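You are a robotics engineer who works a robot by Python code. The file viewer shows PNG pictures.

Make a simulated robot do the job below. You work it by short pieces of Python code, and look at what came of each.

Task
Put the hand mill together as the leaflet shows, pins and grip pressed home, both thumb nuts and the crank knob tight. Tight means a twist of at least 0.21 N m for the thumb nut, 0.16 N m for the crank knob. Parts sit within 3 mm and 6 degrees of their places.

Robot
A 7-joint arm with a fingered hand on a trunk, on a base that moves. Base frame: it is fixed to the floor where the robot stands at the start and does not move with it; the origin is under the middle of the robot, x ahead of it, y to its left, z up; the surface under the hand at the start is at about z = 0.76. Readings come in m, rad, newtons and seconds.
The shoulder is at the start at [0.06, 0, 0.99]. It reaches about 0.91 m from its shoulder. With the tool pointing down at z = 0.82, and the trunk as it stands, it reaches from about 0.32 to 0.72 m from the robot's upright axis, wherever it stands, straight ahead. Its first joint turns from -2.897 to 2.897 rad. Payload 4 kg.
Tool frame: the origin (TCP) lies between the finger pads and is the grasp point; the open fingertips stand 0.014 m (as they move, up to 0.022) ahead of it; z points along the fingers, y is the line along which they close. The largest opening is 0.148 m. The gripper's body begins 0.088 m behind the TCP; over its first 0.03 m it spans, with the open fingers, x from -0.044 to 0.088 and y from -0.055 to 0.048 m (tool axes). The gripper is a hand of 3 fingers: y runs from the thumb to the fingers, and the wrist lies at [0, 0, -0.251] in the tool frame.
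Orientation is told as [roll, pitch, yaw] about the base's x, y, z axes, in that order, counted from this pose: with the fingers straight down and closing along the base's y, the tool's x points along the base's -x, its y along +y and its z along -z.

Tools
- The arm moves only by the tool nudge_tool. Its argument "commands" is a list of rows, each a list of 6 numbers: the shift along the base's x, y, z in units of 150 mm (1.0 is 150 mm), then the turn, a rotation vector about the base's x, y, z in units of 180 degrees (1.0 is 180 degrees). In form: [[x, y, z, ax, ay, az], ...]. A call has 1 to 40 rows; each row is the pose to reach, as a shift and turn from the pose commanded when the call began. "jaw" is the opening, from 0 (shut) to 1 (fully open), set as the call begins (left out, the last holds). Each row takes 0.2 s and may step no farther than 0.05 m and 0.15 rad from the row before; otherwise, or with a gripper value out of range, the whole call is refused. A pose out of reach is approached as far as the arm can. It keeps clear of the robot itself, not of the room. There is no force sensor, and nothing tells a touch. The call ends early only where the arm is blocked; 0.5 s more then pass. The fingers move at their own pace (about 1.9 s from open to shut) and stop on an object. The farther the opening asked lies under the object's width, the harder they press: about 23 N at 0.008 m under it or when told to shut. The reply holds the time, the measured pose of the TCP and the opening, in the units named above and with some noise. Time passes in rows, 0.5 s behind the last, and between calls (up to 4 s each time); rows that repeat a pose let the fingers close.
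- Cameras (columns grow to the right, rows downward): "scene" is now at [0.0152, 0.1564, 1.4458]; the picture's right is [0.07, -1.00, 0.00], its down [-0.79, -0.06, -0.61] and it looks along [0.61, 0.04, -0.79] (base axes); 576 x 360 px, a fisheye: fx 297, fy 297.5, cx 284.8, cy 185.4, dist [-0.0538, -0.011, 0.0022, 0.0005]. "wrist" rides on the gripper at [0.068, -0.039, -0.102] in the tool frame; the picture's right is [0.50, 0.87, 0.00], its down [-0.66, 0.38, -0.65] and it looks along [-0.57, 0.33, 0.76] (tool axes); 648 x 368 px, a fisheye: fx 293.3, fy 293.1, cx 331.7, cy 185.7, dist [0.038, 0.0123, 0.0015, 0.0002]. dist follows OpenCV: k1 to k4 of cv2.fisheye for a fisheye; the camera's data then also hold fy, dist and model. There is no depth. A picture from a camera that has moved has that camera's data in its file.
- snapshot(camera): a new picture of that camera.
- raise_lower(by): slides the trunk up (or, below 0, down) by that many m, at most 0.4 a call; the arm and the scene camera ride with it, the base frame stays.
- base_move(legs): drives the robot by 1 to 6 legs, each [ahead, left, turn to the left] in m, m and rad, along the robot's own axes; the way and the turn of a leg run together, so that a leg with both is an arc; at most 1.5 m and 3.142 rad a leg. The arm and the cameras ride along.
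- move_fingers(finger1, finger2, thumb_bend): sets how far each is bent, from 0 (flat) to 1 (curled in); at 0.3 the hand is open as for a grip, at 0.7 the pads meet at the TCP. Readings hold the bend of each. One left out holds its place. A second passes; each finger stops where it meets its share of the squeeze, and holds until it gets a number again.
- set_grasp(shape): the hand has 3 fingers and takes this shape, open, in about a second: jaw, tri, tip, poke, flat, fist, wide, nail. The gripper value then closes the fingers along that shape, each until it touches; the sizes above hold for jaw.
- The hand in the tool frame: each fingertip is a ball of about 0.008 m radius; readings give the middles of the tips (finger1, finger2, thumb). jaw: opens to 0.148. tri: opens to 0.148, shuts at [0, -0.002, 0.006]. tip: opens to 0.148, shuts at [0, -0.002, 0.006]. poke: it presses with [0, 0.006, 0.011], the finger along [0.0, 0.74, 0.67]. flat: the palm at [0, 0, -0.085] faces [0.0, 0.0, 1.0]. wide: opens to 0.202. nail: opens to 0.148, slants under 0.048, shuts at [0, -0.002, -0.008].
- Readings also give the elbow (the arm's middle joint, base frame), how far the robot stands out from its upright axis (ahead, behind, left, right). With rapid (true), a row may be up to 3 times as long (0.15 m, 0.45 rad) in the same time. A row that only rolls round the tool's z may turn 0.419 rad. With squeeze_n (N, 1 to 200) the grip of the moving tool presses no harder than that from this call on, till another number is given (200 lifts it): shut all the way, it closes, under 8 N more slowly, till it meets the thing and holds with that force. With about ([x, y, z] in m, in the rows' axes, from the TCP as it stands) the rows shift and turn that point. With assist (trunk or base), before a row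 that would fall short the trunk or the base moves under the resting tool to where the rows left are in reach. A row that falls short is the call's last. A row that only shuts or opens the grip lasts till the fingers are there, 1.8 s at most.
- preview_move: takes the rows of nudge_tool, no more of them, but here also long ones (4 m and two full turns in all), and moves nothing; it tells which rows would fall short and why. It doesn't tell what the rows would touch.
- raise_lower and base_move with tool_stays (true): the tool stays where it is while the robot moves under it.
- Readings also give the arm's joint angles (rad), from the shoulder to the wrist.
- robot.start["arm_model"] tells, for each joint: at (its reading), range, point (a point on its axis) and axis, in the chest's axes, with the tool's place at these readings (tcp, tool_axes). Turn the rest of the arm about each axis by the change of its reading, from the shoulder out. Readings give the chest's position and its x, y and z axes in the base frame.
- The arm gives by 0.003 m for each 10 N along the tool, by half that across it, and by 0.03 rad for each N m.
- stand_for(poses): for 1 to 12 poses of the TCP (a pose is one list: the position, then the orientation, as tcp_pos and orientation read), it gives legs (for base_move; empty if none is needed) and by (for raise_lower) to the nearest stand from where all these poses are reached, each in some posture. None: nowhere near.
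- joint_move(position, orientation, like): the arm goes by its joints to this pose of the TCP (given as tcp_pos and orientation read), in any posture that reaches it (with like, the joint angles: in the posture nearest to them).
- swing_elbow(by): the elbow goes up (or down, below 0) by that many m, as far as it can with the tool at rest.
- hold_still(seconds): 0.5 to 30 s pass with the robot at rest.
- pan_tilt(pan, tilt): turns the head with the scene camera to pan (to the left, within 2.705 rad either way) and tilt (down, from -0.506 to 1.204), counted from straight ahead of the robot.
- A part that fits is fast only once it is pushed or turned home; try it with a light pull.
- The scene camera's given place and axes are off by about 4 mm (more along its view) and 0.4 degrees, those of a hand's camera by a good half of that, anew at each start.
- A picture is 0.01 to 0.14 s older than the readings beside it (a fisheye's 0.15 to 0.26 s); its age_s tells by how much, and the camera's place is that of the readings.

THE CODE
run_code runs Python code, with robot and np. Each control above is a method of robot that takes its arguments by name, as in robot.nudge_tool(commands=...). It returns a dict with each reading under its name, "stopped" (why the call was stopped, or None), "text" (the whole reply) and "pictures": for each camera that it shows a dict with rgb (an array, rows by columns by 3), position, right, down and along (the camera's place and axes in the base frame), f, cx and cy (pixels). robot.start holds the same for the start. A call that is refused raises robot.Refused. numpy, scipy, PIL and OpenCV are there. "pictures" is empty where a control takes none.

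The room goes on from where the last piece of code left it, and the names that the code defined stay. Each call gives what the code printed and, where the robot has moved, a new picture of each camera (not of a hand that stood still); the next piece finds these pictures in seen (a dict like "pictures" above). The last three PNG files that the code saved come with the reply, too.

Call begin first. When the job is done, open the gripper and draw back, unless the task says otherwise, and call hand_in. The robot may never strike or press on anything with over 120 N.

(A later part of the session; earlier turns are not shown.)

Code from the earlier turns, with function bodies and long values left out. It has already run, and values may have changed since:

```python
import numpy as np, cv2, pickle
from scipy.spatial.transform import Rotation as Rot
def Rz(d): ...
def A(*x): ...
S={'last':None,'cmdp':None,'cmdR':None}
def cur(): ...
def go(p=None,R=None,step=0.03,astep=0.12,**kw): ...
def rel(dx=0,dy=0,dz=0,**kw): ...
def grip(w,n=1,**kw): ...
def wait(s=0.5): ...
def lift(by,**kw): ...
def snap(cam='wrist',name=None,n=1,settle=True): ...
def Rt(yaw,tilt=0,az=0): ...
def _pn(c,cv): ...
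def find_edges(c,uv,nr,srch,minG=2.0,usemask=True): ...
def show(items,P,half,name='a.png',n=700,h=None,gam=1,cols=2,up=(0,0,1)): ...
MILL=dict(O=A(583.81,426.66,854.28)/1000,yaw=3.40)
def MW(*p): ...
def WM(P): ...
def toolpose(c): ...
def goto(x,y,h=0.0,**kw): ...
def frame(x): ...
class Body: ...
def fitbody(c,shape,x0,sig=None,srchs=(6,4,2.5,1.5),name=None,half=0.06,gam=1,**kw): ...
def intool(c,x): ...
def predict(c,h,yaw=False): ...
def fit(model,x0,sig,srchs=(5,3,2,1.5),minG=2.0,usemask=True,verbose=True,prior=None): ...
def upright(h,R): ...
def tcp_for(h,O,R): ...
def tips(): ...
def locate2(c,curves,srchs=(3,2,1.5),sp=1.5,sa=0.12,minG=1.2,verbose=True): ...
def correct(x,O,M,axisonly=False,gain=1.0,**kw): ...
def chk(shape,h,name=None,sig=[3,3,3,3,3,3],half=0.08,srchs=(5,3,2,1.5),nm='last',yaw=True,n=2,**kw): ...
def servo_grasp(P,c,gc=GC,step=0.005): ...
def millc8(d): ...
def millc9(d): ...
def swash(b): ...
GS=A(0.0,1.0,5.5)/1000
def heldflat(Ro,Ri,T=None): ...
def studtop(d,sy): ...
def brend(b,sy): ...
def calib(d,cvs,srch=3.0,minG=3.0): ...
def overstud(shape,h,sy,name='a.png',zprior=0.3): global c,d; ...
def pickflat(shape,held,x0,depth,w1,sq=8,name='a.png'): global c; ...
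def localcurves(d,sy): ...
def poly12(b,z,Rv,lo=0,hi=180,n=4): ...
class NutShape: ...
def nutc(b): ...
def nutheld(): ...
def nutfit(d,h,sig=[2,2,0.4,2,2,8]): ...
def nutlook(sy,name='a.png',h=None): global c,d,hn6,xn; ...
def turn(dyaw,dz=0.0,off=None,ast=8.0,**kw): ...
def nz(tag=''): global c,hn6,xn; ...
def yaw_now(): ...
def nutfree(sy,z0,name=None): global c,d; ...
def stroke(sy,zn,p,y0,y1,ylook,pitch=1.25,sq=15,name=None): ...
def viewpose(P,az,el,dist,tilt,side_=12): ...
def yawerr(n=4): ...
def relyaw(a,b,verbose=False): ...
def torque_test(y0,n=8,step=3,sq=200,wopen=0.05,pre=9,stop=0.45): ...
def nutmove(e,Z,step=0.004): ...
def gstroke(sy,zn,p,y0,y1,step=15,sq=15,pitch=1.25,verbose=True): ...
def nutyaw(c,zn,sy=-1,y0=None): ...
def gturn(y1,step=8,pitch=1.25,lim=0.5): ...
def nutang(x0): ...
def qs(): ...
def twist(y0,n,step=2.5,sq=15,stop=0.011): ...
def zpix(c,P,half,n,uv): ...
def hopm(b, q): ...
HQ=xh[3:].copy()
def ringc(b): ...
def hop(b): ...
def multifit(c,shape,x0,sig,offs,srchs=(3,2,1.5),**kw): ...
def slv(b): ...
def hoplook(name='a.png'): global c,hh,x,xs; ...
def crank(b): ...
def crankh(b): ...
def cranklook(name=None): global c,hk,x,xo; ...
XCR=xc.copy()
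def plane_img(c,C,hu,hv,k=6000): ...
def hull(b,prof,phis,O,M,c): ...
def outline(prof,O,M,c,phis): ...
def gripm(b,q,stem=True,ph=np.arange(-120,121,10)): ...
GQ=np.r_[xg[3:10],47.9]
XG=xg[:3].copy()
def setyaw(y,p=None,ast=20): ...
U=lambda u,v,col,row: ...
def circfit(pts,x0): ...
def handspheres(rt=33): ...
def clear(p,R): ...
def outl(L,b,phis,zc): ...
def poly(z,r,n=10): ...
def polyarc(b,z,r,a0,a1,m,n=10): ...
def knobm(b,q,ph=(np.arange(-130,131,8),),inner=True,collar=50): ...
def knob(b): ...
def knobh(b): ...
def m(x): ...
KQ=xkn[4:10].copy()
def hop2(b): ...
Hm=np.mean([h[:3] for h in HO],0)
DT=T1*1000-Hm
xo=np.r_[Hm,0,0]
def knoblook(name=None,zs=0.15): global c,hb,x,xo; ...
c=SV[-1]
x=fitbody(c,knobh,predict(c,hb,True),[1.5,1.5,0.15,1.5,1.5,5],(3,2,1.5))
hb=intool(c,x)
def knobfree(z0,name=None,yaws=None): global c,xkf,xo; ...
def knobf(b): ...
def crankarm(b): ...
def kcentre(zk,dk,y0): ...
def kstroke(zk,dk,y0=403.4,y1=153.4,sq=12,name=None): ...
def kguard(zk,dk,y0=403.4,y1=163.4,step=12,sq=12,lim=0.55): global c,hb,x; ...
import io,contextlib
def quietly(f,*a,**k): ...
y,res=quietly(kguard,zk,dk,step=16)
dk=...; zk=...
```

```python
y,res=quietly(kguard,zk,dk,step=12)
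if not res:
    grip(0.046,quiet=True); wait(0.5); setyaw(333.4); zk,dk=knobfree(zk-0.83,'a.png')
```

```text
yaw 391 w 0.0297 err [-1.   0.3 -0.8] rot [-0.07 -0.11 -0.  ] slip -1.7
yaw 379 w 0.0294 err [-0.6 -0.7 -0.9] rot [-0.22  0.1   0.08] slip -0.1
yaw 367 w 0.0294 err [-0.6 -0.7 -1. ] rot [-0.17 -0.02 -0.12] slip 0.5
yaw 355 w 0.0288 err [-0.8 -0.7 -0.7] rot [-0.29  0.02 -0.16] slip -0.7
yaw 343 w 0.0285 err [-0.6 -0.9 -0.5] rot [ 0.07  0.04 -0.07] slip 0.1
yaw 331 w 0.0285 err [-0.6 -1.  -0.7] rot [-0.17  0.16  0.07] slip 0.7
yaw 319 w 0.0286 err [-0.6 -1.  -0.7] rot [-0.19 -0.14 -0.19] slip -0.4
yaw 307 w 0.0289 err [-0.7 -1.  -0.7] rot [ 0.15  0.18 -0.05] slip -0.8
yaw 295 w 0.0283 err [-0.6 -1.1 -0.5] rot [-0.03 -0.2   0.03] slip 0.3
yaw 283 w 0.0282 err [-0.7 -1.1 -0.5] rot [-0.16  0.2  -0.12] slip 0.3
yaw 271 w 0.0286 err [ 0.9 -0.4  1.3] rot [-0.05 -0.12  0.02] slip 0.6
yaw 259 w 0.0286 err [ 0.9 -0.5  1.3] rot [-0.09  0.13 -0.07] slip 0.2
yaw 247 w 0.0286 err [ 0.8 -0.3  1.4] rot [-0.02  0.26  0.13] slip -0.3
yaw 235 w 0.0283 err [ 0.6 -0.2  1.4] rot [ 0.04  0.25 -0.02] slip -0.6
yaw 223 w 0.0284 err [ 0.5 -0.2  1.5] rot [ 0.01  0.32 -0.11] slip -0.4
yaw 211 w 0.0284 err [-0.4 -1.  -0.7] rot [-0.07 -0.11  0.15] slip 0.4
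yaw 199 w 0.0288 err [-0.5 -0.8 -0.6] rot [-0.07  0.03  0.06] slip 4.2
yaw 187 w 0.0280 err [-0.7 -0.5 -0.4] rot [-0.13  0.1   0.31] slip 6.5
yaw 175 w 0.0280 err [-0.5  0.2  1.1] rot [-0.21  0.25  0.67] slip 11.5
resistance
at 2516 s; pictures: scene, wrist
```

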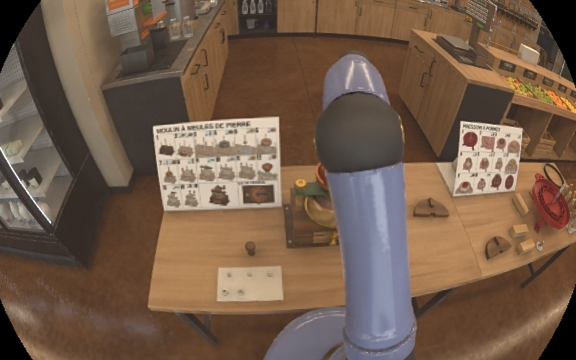

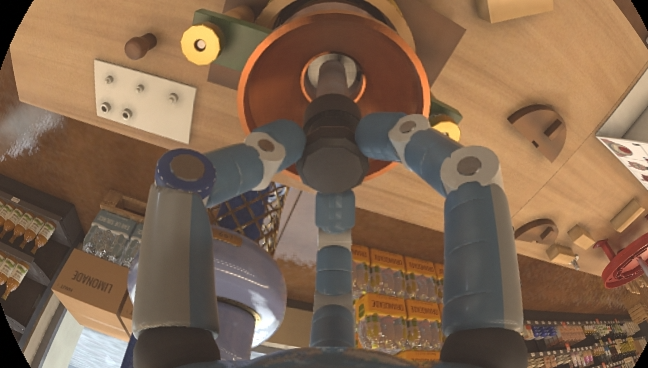

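```python
wait(0.5); a=snap('wrist',None,n=3); q0=qs(); r0=Rot.from_matrix(cur()[1]@S['cmdR'].T).as_rotvec()[2]; p0_=np.array(S['last']['tcp_pos'])
grip(0.05,quiet=True); wait(0.5)
b=snap('wrist',None,n=3); q1=qs(); r1=Rot.from_matrix(cur()[1]@S['cmdR'].T).as_rotvec()[2]
print('spring-back camera',relyaw(a,b,True),'reading',r1-r0,'joints',np.round((q1-q0)*1000),'shift',np.round((np.array(S['last']['tcp_pos'])-p0_)*1000,1))
setyaw(333.4); zk,dk=knobfree(zk-0.7,'a.png')
show([(c,crank(Body(c,*frame(XCR))))],MW(0,-55,165),0.08,'b.png',800,gam=0.7)
```

```text
268 0.10929975274461867 [  1.21  -1.14   0.91   1.07  -0.17 -14.51]
spring-back camera -0.014509313431867392 reading -0.015003454358315692 joints [ 0.  2. -2. -5.  3.  3. 12.] shift [0.  1.  0.4]
body [ 583.86  426.23 1002.57    0.01   -0.02]
free knob [ -0.04  -0.04 -13.58] angle 7.3 score 38 tcp from tip [ 0.44 -0.16 13.74]
at 2525 s; pictures: scene, wrist, a.png, b.png
```

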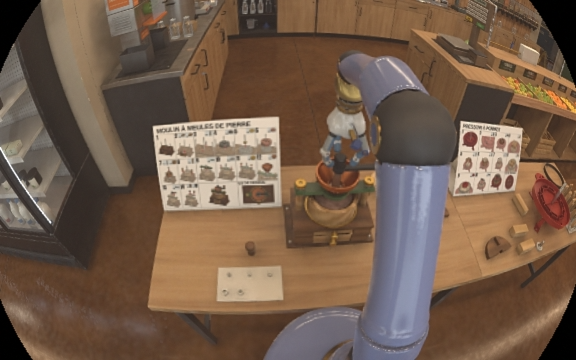

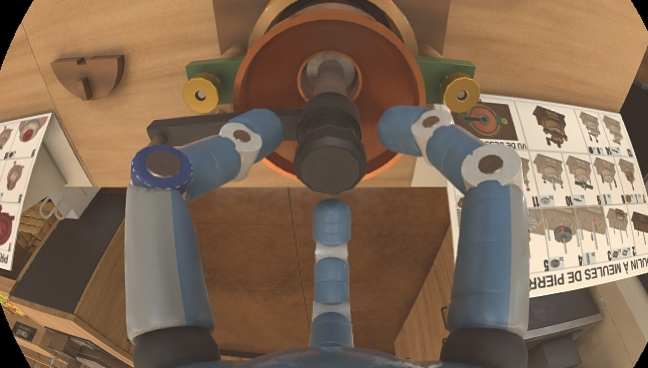

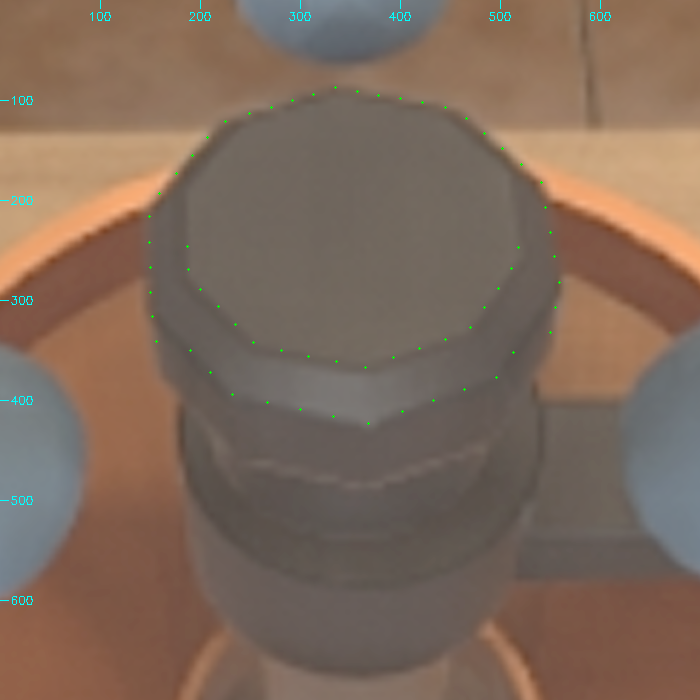

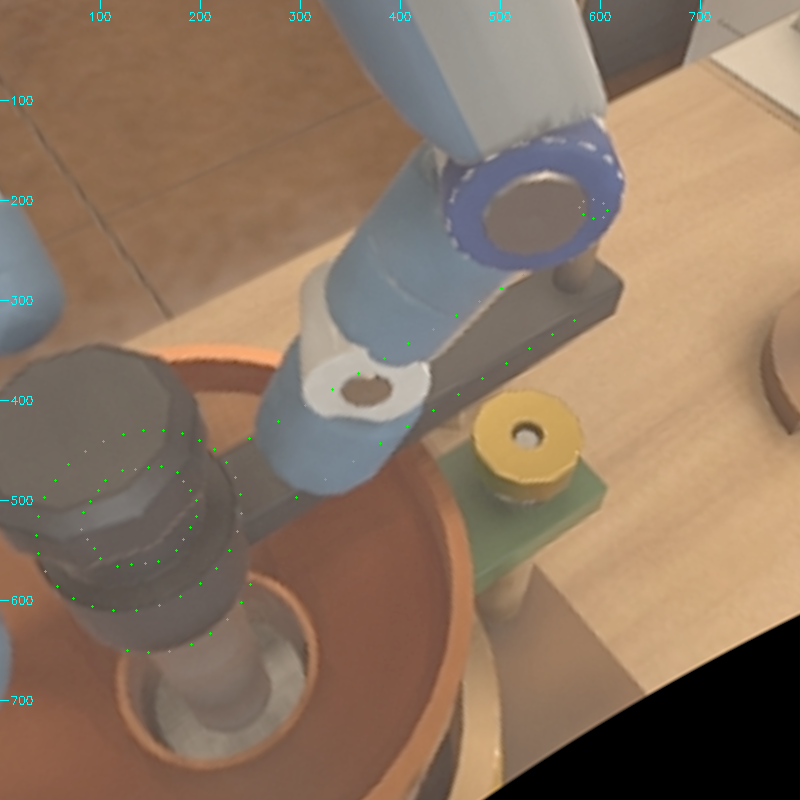

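```python
KANG=xkf.copy()
rel(0,0,0.045,step=0.01)
O,M=frame(XCR); PIN0=O+M@A(0.1035,0,0.0112); print(WM(PIN0))
goto(0.016,0.33)
Pp=np.r_[PIN0[:2],MW(0,0,232)[2]]
go(Pp+A(0,0,0.02)); grip(0.06); go(Pp,step=0.01)
PV=[]
for yw in (155.5,245.5,425.5-10,335.5):
    setyaw(yw,Pp); PV.append(snap('wrist',None,n=4))
show([(cc,[]) for cc in PV],PIN0+A(0,0,-0.012),0.025,'a.png',700,gam=0.8)
```

```text
at [0.5848 0.4268 1.1078] err mm [0.7 0.1 3.4] rot err [-0.2 -0.1 -0.1] w 0.0488 q [-0.09  0.46 -0.11  1.32  0.05  1.36 -1.13]
[   3.4255 -104.7691  186.6122]
t 2528.0 tcp [0.5842, 0.3425, 1.1059] rpy [ -0.2   0.  -26.4] w 0.0488 bend [0.57, 0.56, 0.57] q [-0.09  0.46 -0.11  1.32  0.05  1.36 -1.13] stop None
[0.0189, 0.3329, -0.002]
at [0.5949 0.321  1.1062] err mm [ 1.5 -1.3 -0.1] rot err [0.1 0.1 0.1] w 0.0488 q [-0.05  0.5  -0.12  1.27  0.06  1.38 -1.18]
at [0.5938 0.3201 1.1067] err mm [ 0.4 -2.2  0.4] rot err [ 0. -0. -0.] w 0.0584 q [-0.05  0.5  -0.12  1.27  0.05  1.38 -1.17]
at [0.5929 0.3215 1.0862] err mm [-0.5 -0.8 -0.1] rot err [ 0. -0. -0.] w 0.0586 q [-0.05  0.5  -0.11  1.32  0.05  1.32 -1.18]
at 2549 s; pictures: scene, wrist, a.png
```

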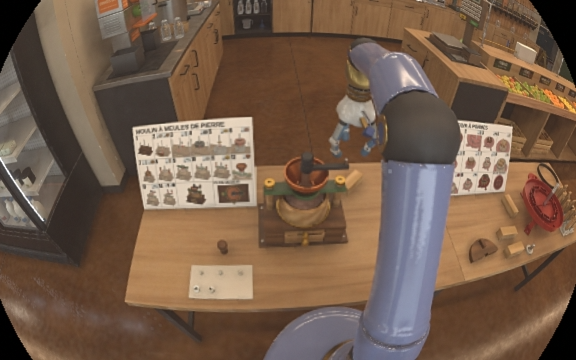

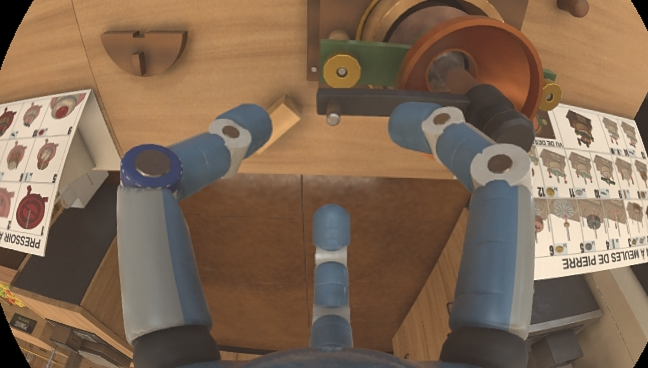

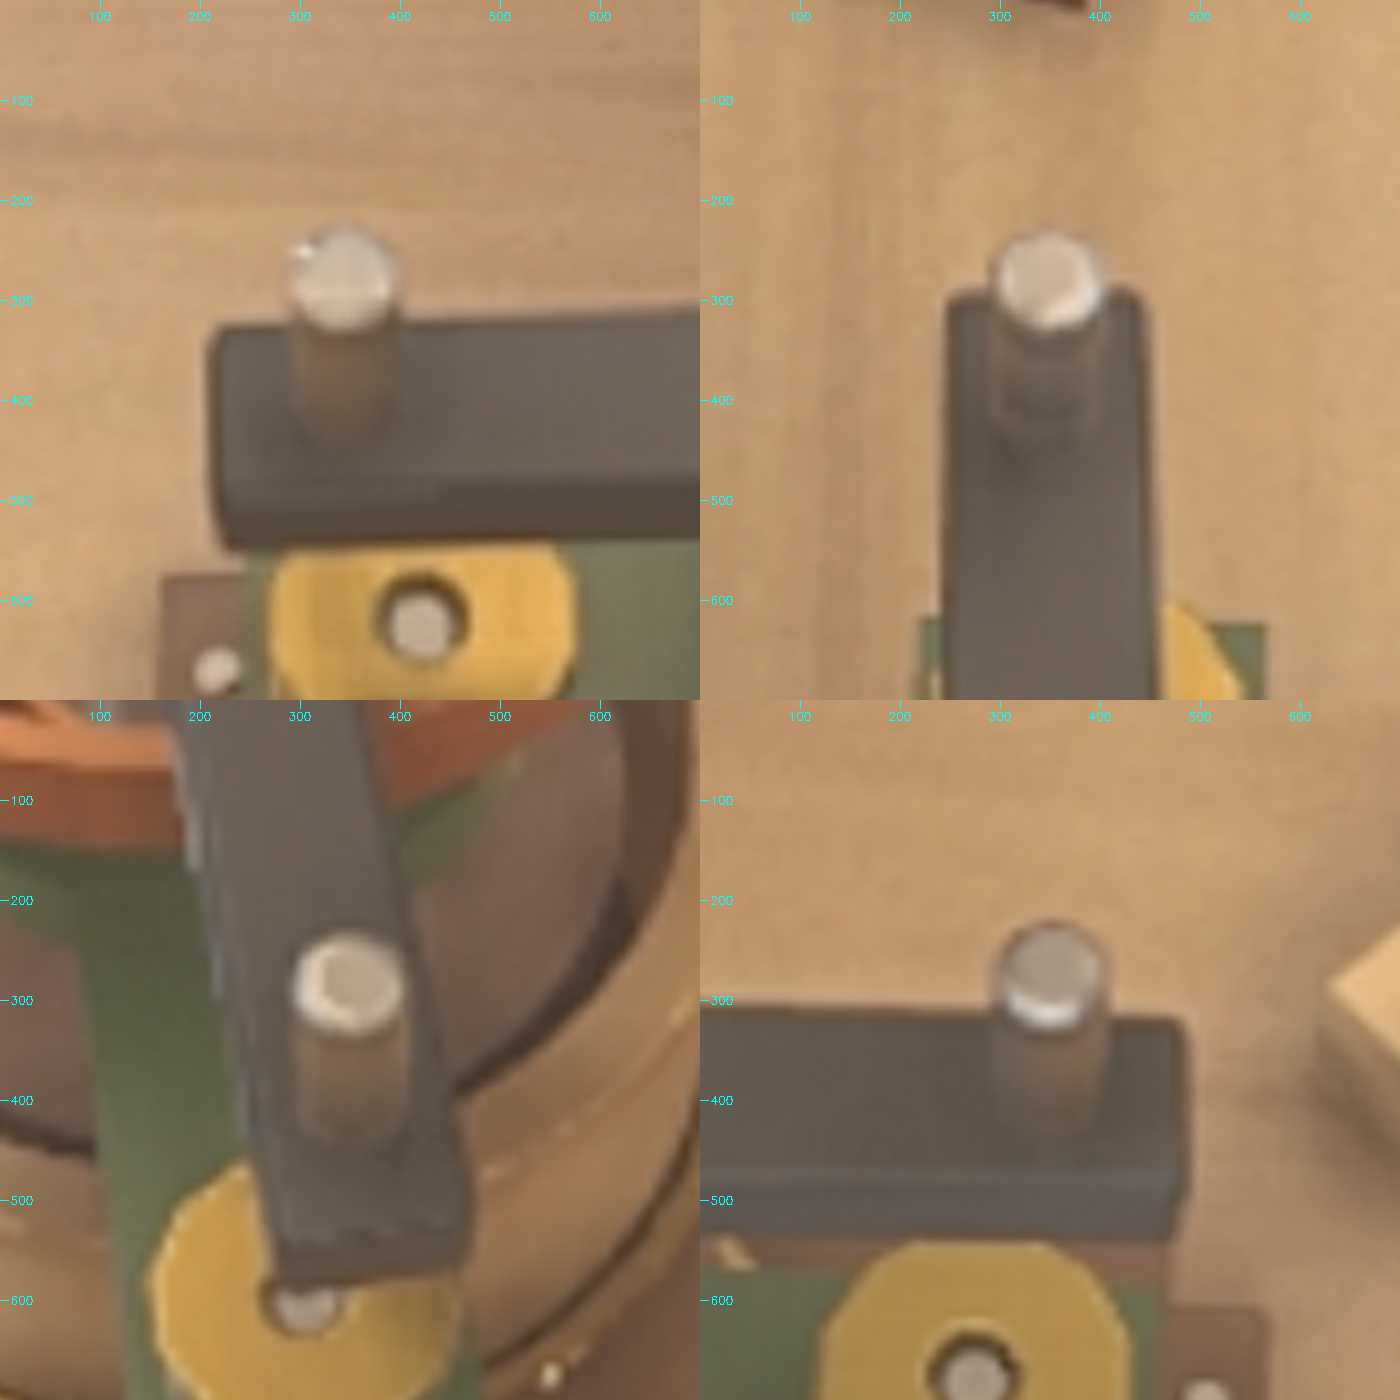

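```python
def armend(b,q,pin=True,x0=-34):
    xe,hw,h,T,rp,zc=q; l=b.M.T@(b.c['position']-b.O)*1000; cv=[]
    for s in (1,-1):
        z=-h-T if s*l[1]>hw else -h
        cv.append(b.seg((x0,s*hw,z),(xe-2.5,s*hw,z),14))
    z=-h-T if l[0]>xe else -h
    cv.append(b.seg((xe,-hw+2,z),(xe,hw-2,z),8))
    if pin: cv.append(b.circ(-zc,rp,16))
    return cv
def m(x):
    O=x[:3]/1000; M=Rz(x[3])@Rot.from_euler('y',x[4],degrees=True).as_matrix()
    return [(cc,armend(Body(cc,O,M),np.r_[x[5:10],1.2])) for cc in PV]
xa=fit(m,np.r_[PIN0*1000,275.5,1.2,9.5,8,21.4,9.5,4.0],[2,2,2,2,0.3,2,1,2,1,0.5],(4,3,2,1.5)); print(np.round(xa,2),WM(xa[:3]/1000))
show(m(xa),PIN0+A(0,0,-0.012),0.025,'a.png',700,gam=0.8)
```

```text
fit n 205 of 208 med 0.20 in0.5 0.82 sd [0.03 0.06 0.1  0.13 0.24 0.12]
[ 593.65  322.1  1040.27  275.31    1.44   11.04    7.76   20.91    8.67    3.43] [   3.6171 -104.9639  185.9926]
at 2549 s; pictures: a.png
```

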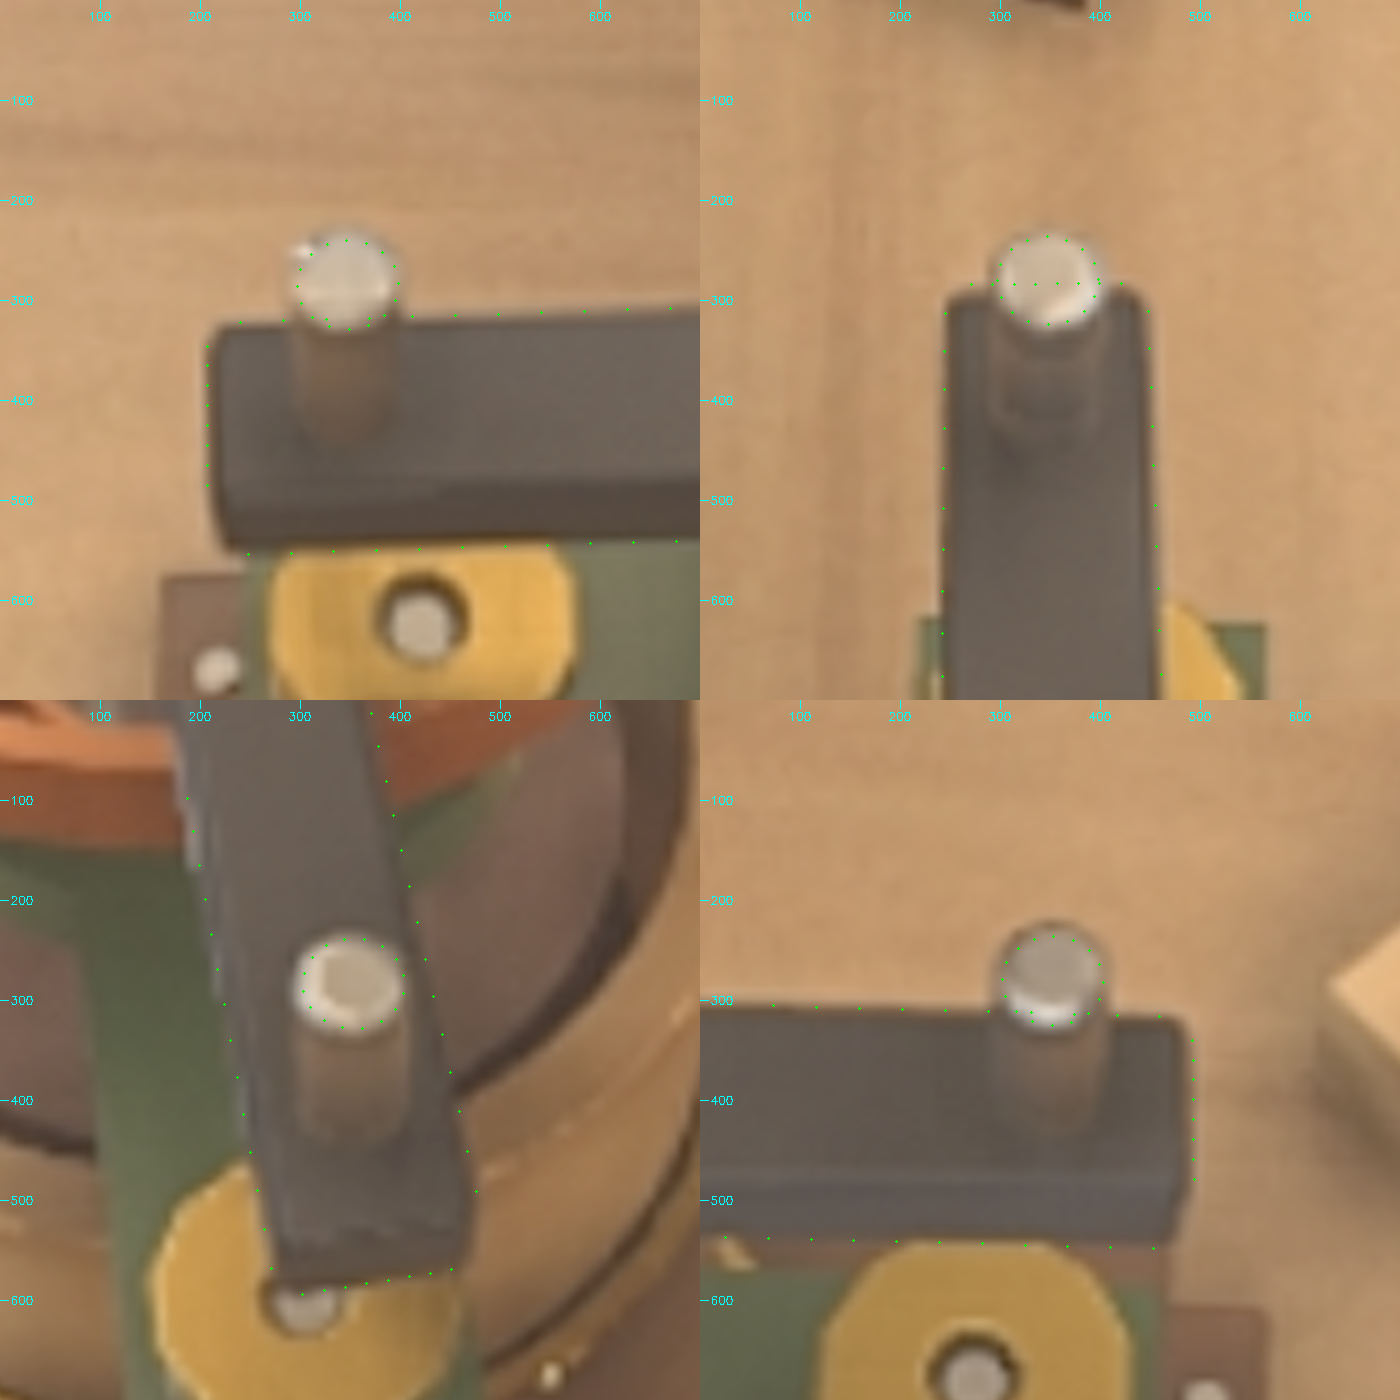

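```python
AQ=np.r_[xa[5:10],1.2]; MA=Rz(xa[3])@Rot.from_euler('y',xa[4],degrees=True).as_matrix()
d=PV[3]
xp=fit(lambda x:[(d,armend(Body(d,x/1000,MA),AQ))],xa[:3],[2,2,0.05],(2,1.5)); print(xp-xa[:3]); PIN=xp.copy()
bm=Body(d,MILL['O'],Rz(MILL['yaw'])); bh=Body(d,(Hm)/1000,np.eye(3)); ba=Body(d,PIN/1000,MA)
cvs=[bh.arc(0,HQ[0],a,a+30,8) for a in (130,160,190,220)]+[bh.arc(0,HQ[1],a,a+30,8) for a in (160,190,220)]
cvs+=[ba.seg((-45,-AQ[1],-AQ[2]-AQ[3]),(8,-AQ[1],-AQ[2]-AQ[3]),16),ba.seg((-45,AQ[1],-AQ[2]),(-19,AQ[1],-AQ[2]),8),ba.seg((AQ[0],-6,-AQ[2]),(AQ[0],1,-AQ[2]),6)]
bn=Body(d,MW(0,-97.74,112.3),np.eye(3)); cvs+=[bn.circ(0,4.3,14),bn.arc(0,14.75,90,180,8),bn.arc(0,14.75,180,270,8)]
cvs+=[bm.seg((-16,-114.5,93.7),(14,-114.5,93.7),8),bm.seg((-17.8,-112,80.2),(-17.8,-70,80.2),10)]
LCP=calib(d,cvs); print(len(cvs),len(LCP))
show([(d,LCP)],MW(0,-70,140),0.09,'a.png',1100,gam=0.8)
```

```text
fit n 52 of 52 med 0.13 in0.5 0.83 sd [0.06 0.08 0.05]
[0.1061 0.1572 0.0019]
15 15
at 2549 s; pictures: a.png
```

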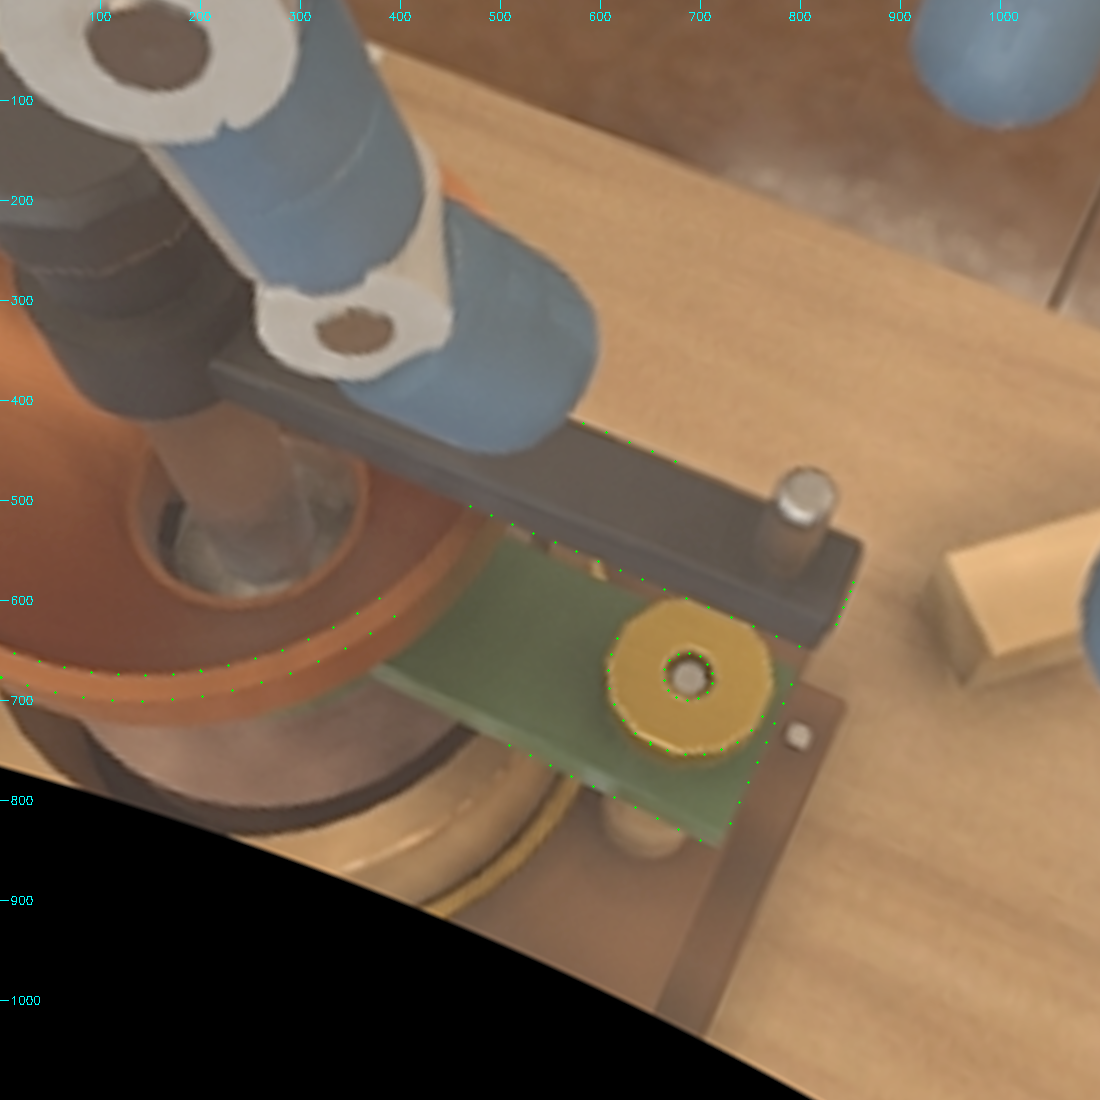

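```python
go(Pp+A(0,0,0.03),step=0.015); go(A(0.45,0.33,1.115))
goto(-0.04,0.66)
go(A(0.46,0.67,1.0)); lift(-0.05)
P0=np.r_[XG[:2]/1000,0.8074-0.0105+0.0055]
go(P0+A(0,0,0.05),Rt(335.5),step=0.02)
def gripf(b): return gripm(b,GQ)
c=snap('wrist','a',n=3); x=fitbody(c,gripf,np.r_[XG,0,0],[3,3,0.5,.1,.1],(4,2.5,1.5))
P0[:2]=x[:2]/1000; go(P0,step=0.01)
GV=[]
for yw in (395.5,305.5,215.5,145.5):
    setyaw(yw,P0); GV.append(snap('wrist',None,n=4))
def gripm2(b,q,ph=np.arange(-120,121,8),sp=70):
    r0,r1,z1,r2,z2,rs,z3,H=q
    return [outline([(0,r0),(-z1,r1),(-z2,r2),(-z3,rs)],b.O,b.M,b.c,ph),b.near(-H,rs,sp,14)]+b.sil(-H+1,-H+9,rs,4)
def m(x): return [(cc,gripm2(Body(cc,x[:3]/1000,np.eye(3)),x[3:])) for cc in GV]
xg=fit(m,np.r_[x[:3],GQ],[2,2,1,0.3,0.5,0.3,0.5,0.5,0.5,0.5,2],(3,2,1.5)); print(np.round(xg,2))
show(m(xg),xg[:3]/1000+A(0,0,-0.02),0.035,'a.png',700)
```

```text
at [0.5946 0.3208 1.1162] err mm [ 1.2 -1.5 -0.1] rot err [ 0.  -0.3  0.1] w 0.0586 q [-0.04  0.49 -0.1   1.25  0.04  1.4  -1.2 ]
at [0.4498 0.3268 1.1161] err mm [-0.2 -3.2  1.1] rot err [-0.1 -0.5  0.1] w 0.0586 q [-0.07  0.04 -0.09  1.86  0.    1.23 -1.17]
t 2554.2 tcp [0.3889, 0.6593, 1.1152] rpy [  0.1  -0.3 -23.8] w 0.0586 bend [0.54, 0.54, 0.54] q [-0.07  0.05 -0.09  1.86  0.    1.23 -1.17] stop None
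[-0.0438, 0.6641, 0.004]
at [0.4581 0.6694 1.0006] err mm [-1.9 -0.6  0.6] rot err [-0.   0.1  0.1] w 0.0586 q [-0.06  0.36 -0.07  1.81  0.03  0.96 -1.16]
t 2557.3 tcp [0.4585, 0.6708, 0.9509] rpy [  0.1  -0.3 -23.7] w 0.0586 bend [0.54, 0.54, 0.54] q [-0.07  0.36 -0.08  1.82  0.03  0.96 -1.17] stop None
at [0.4744 0.6678 0.8535] err mm [-1.5 -1.7  1.1] rot err [-0.   0.2 -0.2] w 0.0586 q [-0.05  0.57 -0.06  1.83  0.05  0.74 -1.17]
fit n 37 of 37 med 0.10 in0.5 0.97 sd [0.19 0.07 0.32 0.09 0.1 ]
body [475.69 670.59 807.33  -0.    -0.01]
at [0.4748 0.6688 0.8025] err mm [-0.9 -1.8  0.1] rot err [-0.1  0.1 -0.2] w 0.0586 q [-0.04  0.68 -0.05  1.84  0.05  0.63 -1.17]
fit n 208 of 212 med 0.25 in0.5 0.70 sd [0.03 0.03 0.27 0.3  0.08 0.25]
[475.98 669.41 807.75  11.3   14.09   2.01  15.68  12.53  11.84  27.53  48.42]
at 2573 s; pictures: scene, wrist, a.png
```

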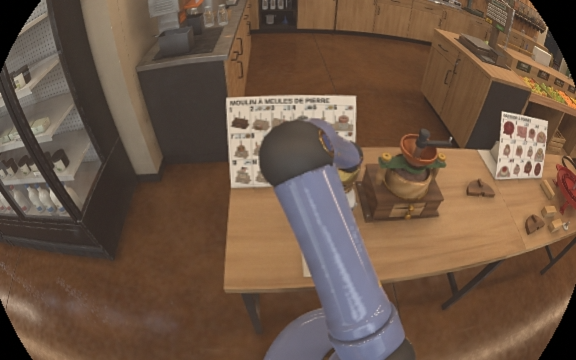

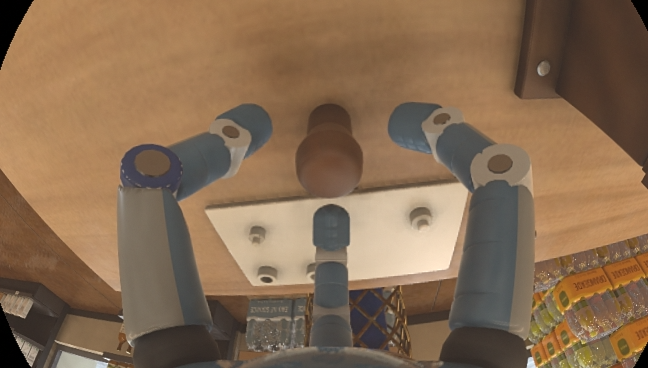

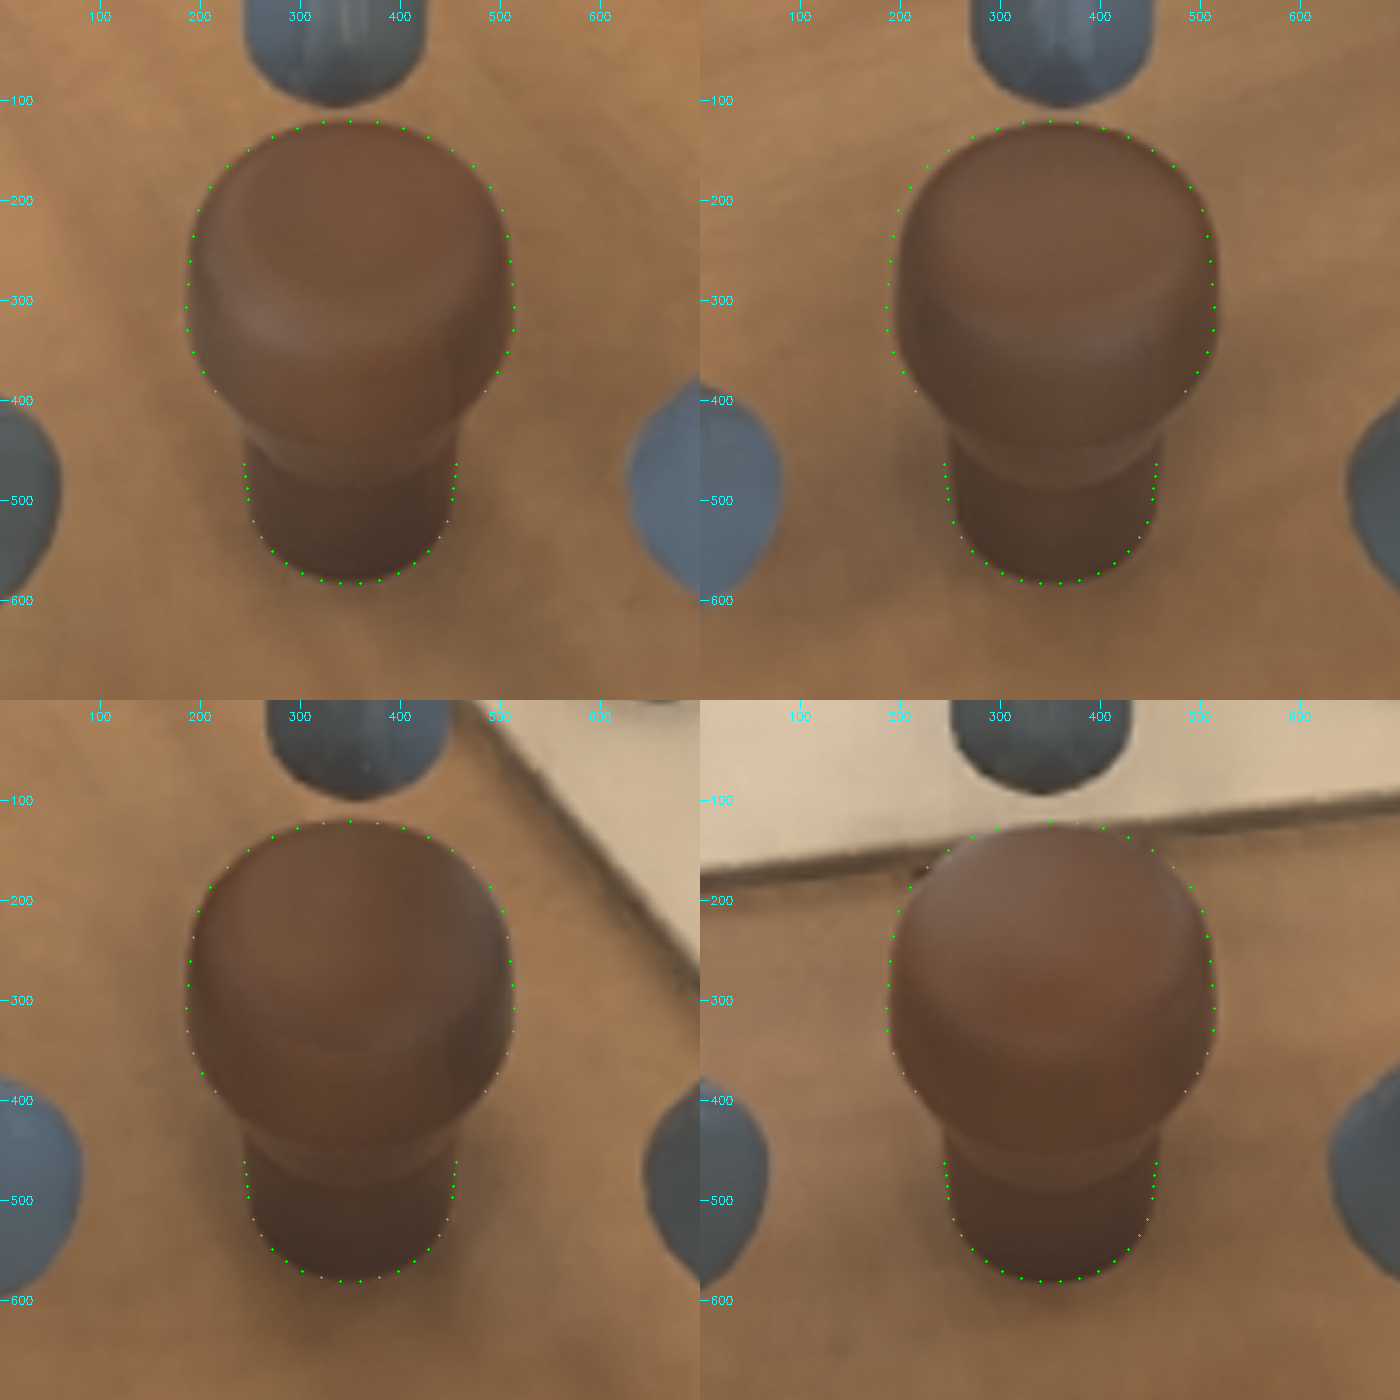

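```python
GQ=xg[3:].copy(); XG=xg[:3].copy()
def gripf(b): return gripm2(b,GQ)
def griph(b):
    r0,r1,z1,r2,z2,rs,z3,H=GQ
    return [outline([(0,r0),(-z1,r1),(-z2,r2),(-z3,rs)],b.O,b.M,b.c,np.arange(-76,77,6)),b.near(-H,rs,62,14)]
setyaw(335.5,P0); x=np.r_[XG,0,0]
for it in range(3):
    c=snap('wrist','pf',n=4); x=fitbody(c,gripf,np.r_[x[:2],XG[2],0,0],[3,3,0.15,.1,.1],(3,2,1.5))
    p,R_=toolpose(c); e=x[:3]/1000+A(0,0,-0.011)-(p+R_@GS)
    if np.linalg.norm(e)<0.0008 or it==2: break
    servo_grasp(x[:3]/1000+A(0,0,-0.011),c,GS,step=0.008)
hg=intool(c,x); print('before',hg[0]*1000)
grip(0.038); grip(0.0,n=3,squeeze_n=15); wait(1); tips()
c,x,hg=chk(griph,hg,sig=[2,2,0.15,2,2],srchs=(4,2.5,1.5),n=3,yaw=False)
rel(0,0,0.012,step=0.003); rel(0,0,0.02,step=0.008)
c,x,hg=chk(griph,hg,name='a.png',half=0.045,sig=[2,2,0.15,2,2],srchs=(3,2,1.5),n=4,yaw=False); tips()
```

```text
fit n 53 of 53 med 0.19 in0.5 0.92 sd [0.12 0.05 0.12 0.08 0.09]
body [475.78 669.3  807.96  -0.01   0.04]
shift [ 0.62 -0.42 -1.02]
at [0.4763 0.6681 0.8015] err mm [-0.  -2.1  0.1] rot err [-0.  -0.4 -0.1] w 0.0586 q [-0.04  0.67 -0.04  1.84  0.04  0.62 -1.16]
fit n 53 of 53 med 0.11 in0.5 0.94 sd [0.11 0.05 0.12 0.08 0.09]
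body [476.28 669.7  807.72   0.04  -0.01]
shift [0.04 0.53 1.03]
at [0.4758 0.6697 0.8039] err mm [-0.5 -1.   1.5] rot err [-0.  -0.4 -0.1] w 0.0586 q [-0.04  0.67 -0.04  1.84  0.04  0.62 -1.16]
fit n 53 of 53 med 0.14 in0.5 0.98 sd [0.11 0.05 0.12 0.08 0.09]
body [476.38 670.11 807.87   0.03   0.02]
before [-0.3221  0.9488 -4.8343]
at [0.4758 0.6697 0.8039] err mm [-0.5 -1.   1.5] rot err [-0.  -0.4 -0.1] w 0.0384 q [-0.04  0.67 -0.04  1.84  0.04  0.62 -1.16]
at [0.4758 0.6697 0.8039] err mm [-0.5 -1.   1.5] rot err [-0.  -0.4 -0.1] w 0.0267 q [-0.04  0.67 -0.04  1.84  0.04  0.62 -1.16]
bend [0.63, 0.63, 0.63] r [21.6 21.3 19.8] z [6.3 5.1 5.3] w 0.0267
fit n 28 of 40 med 0.08 in0.5 0.89 sd [0.27 0.09 0.15 0.23 0.34]
body [478.07 670.87 807.87  -1.17   2.12]
in tool [-1.59  2.37 -4.87] drot [ 1.97  1.41 -0.01]
at [0.4753 0.6692 0.8147] err mm [-1.  -1.5  0.3] rot err [-0.  -0.4 -0.1] w 0.0267 q [-0.04  0.65 -0.04  1.84  0.04  0.65 -1.16]
at [0.4748 0.6692 0.8346] err mm [-1.5 -1.5  0.2] rot err [ 0.   0.  -0.1] w 0.0267 q [-0.04  0.61 -0.04  1.83  0.04  0.7  -1.16]
fit n 28 of 40 med 0.10 in0.5 0.89 sd [0.27 0.09 0.15 0.21 0.34]
body [477.71 671.1  838.82  -1.21   2.61]
in tool [-1.59  2.38 -4.89] drot [0.08 0.06 0.02]
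bend [0.63, 0.63, 0.63] r [21.6 21.3 19.8] z [6.3 5.1 5.3] w 0.0267
at 2588 s; pictures: scene, wrist, a.png
```

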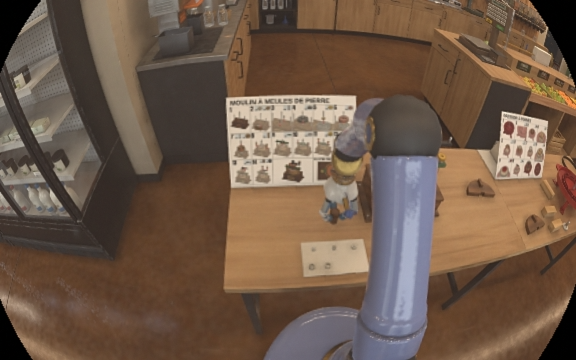

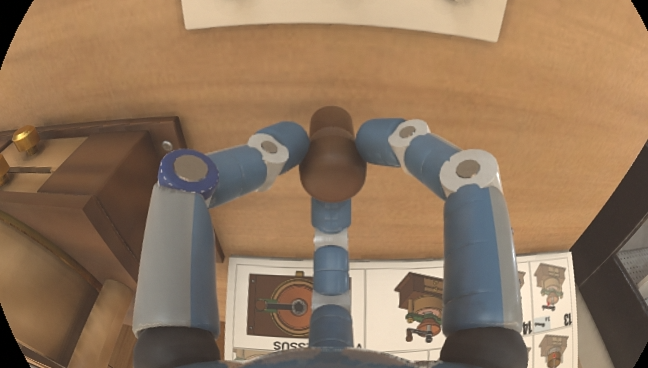

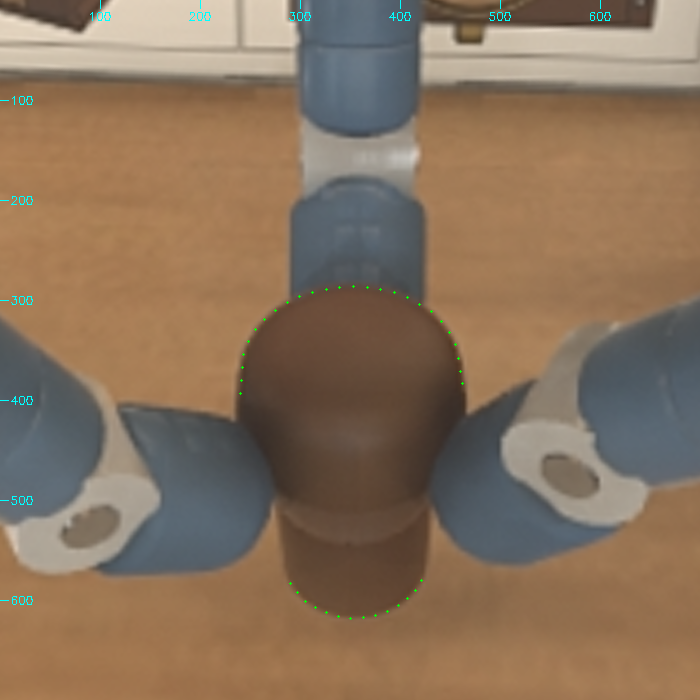

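```python
go(A(0.44,0.67,1.06),step=0.025); lift(0.06)
print(S['cmdp'])
goto(0.019,0.333)
print(S['cmdp'],S['last']['chest position'])
AX=MA[:,2]; print(AX)
def gpose(dz):
    Rn=upright(hg,Rt(335.5)); Rn=Rot.from_rotvec(np.cross([0,0,1],AX)).as_matrix()@Rn
    return tcp_for(hg,PIN/1000+AX*(GQ[7]+dz)/1000,Rn),Rn
p,R_=gpose(35); go(A(S['cmdp'][0],S['cmdp'][1],max(p[2],S['cmdp'][2]))); go(p,R_,step=0.02)
p,R_=gpose(10); go(p,R_,step=0.008)
def griplook(name=None,zs=0.1,cv=None):
    global c,d,x,hg
    c=snap('wrist','gl',n=4); d=locate2(c,lambda d:(LCP if cv is None else cv),srchs=(3,2,1.5),sp=1.2,sa=0.08,verbose=False)
    x=fitbody(d,griph,predict(d,hg,False),[1.5,1.5,zs,1.5,1.5],(2.5,1.5),verbose=False,usemask=False); hg=intool(d,x)
    O,M=frame(x); bot=(O+M@A(0,0,-GQ[7]/1000))*1000
    e=bot-PIN; e[:2]-=AX[:2]*e[2]
    print('grip mouth from pin top',np.round(e,2),'tilt',np.round(x[3:5],2),'in tool',np.round(hg[0]*1000,2),'tcp-cmd',np.round((np.array(S['last']['tcp_pos'])-S['cmdp'])*1000,1))
    if name: show([(d,griph(Body(d,*frame(x)))+list(LCP))],PIN/1000,0.06,name,1000,gam=0.8)
    return e
e=griplook('a.png')
```

```text
at [0.4391 0.6659 1.0598] err mm [-0.9 -4.1 -0.2] rot err [-0.  -0.1 -0.1] w 0.0266 q [-0.04  0.2  -0.04  1.68  0.01  1.26 -1.14]
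t 2591.8 tcp [0.4386, 0.6655, 1.1183] rpy [  0.    0.  -24.6] w 0.0265 bend [0.63, 0.63, 0.63] q [-0.08  0.2  -0.1   1.69  0.02  1.25 -1.15] stop None
[0.439  0.6655 1.1181]
t 2594.1 tcp [0.5036, 0.3354, 1.1206] rpy [  0.    0.  -24.6] w 0.0265 bend [0.63, 0.63, 0.63] q [-0.08  0.2  -0.1   1.68  0.02  1.26 -1.15] stop None
[0.021, 0.3326, 0.01]
[0.5041 0.3354 1.1199] [0.0225, 0.3309, 1.1144]
[ 0.0023 -0.0251  0.9997]
at [0.5038 0.3354 1.1205] err mm [-0.3 -0.   0.6] rot err [ 0.  -0.2  0.1] w 0.0265 q [-0.08  0.2  -0.1   1.68  0.02  1.26 -1.15]
at [0.591  0.3179 1.1188] err mm [-0.7 -1.   0.2] rot err [-0.1  0.  -0.1] w 0.0264 q [-0.01  0.44 -0.09  1.35  0.09  1.32 -1.23]
at [0.5925 0.3194 1.0948] err mm [ 0.8 -0.1  1.2] rot err [-0.2 -0.1 -0.1] w 0.0264 q [-0.01  0.45 -0.09  1.41  0.09  1.24 -1.23]
body [ 593.82  321.15 1099.15    0.91    1.82]
grip mouth from pin top [-1.49 -0.07 10.49] tilt [0.91 1.82] in tool [-2.03  2.4  -4.91] tcp-cmd [ 0.7 -0.1  1.3]
at 2598 s; pictures: scene, wrist, a.png
```

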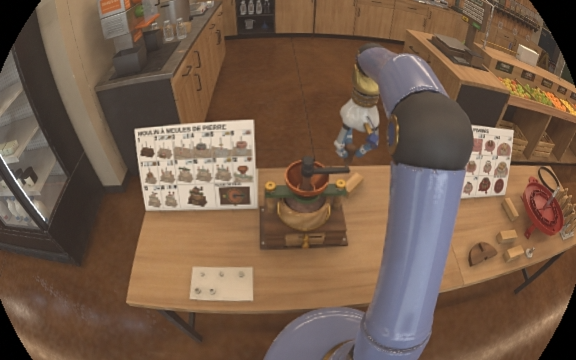

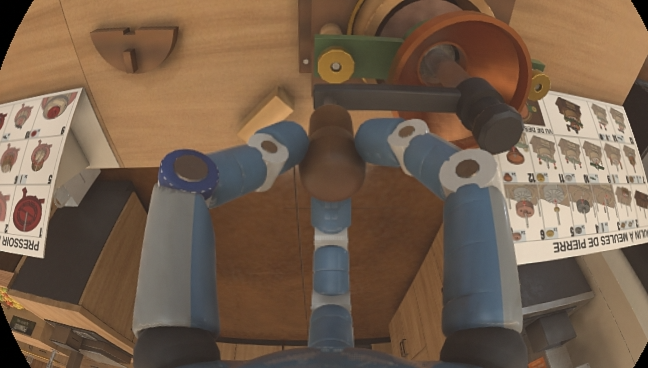

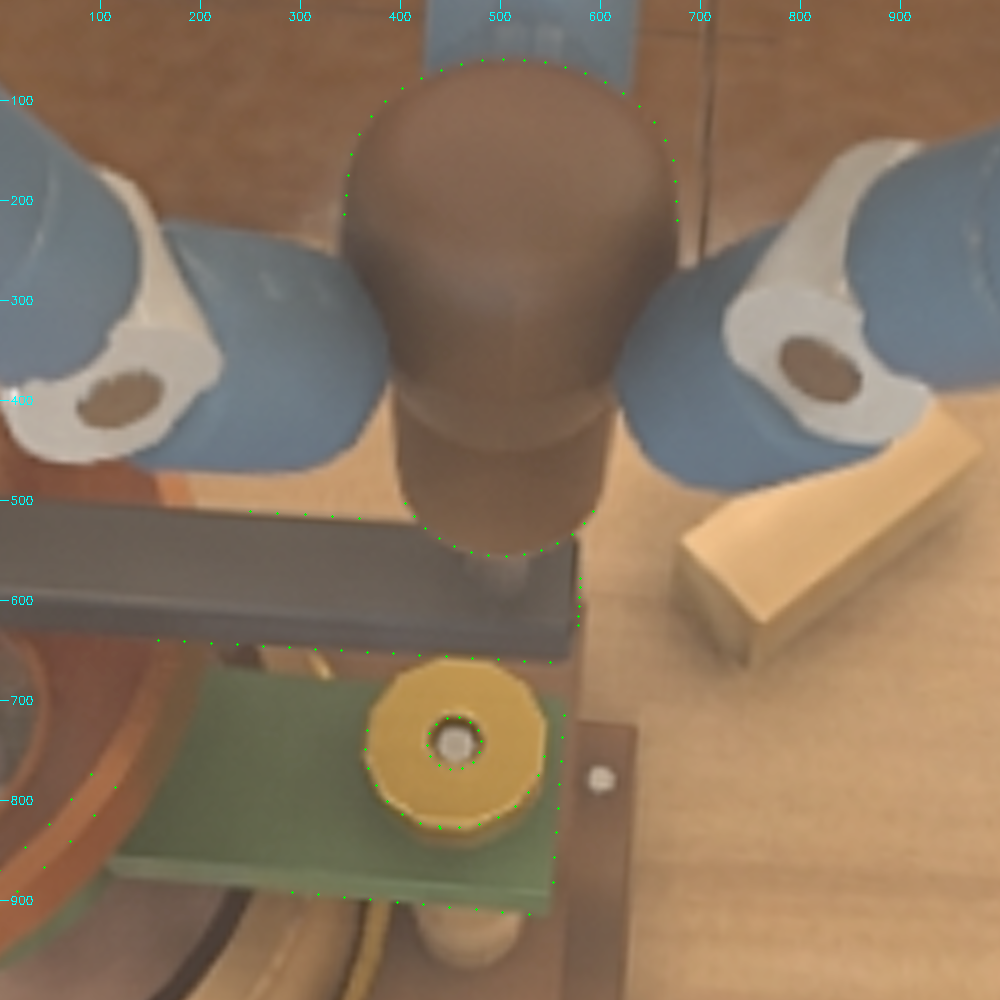

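```python
MG=Rot.from_rotvec(np.cross([0,0,1],AX)).as_matrix()
correct(x,PIN/1000+AX*(GQ[7]+5)/1000,MG,axisonly=True,gain=0.9,step=0.004); e=griplook()
for it in range(3):
    go(S['cmdp']+(A(0,0,2.5)-e)/1000,step=0.002,quiet=True); e=griplook('a.png')
    if np.linalg.norm(e[:2])<0.45: break
```

```text
at [0.5909 0.3191 1.0877] err mm [-1.  -0.2 -0.4] rot err [-0.2 -0.1 -0.1] w 0.0264 q [-0.    0.43 -0.09  1.46  0.1   1.19 -1.24]
body [ 593.42  320.81 1093.6     1.24    1.09]
grip mouth from pin top [-1.26 -0.27  4.93] tilt [1.24 1.09] in tool [-2.25  2.65 -4.89] tcp-cmd [-1.2 -0.2 -0.3]
body [ 595.42  321.   1091.78    1.26    1.36]
grip mouth from pin top [ 0.52 -0.11  3.12] tilt [1.26 1.36] in tool [-2.33  2.7  -4.9 ] tcp-cmd [-0.4 -0.3  0.9]
body [ 595.15  321.13 1090.58    1.12    1.23]
grip mouth from pin top [ 0.35 -0.13  1.91] tilt [1.12 1.23] in tool [-2.3   2.7  -4.91] tcp-cmd [-0.4 -0.   0.4]
at 2602 s; pictures: scene, wrist, a.png
```

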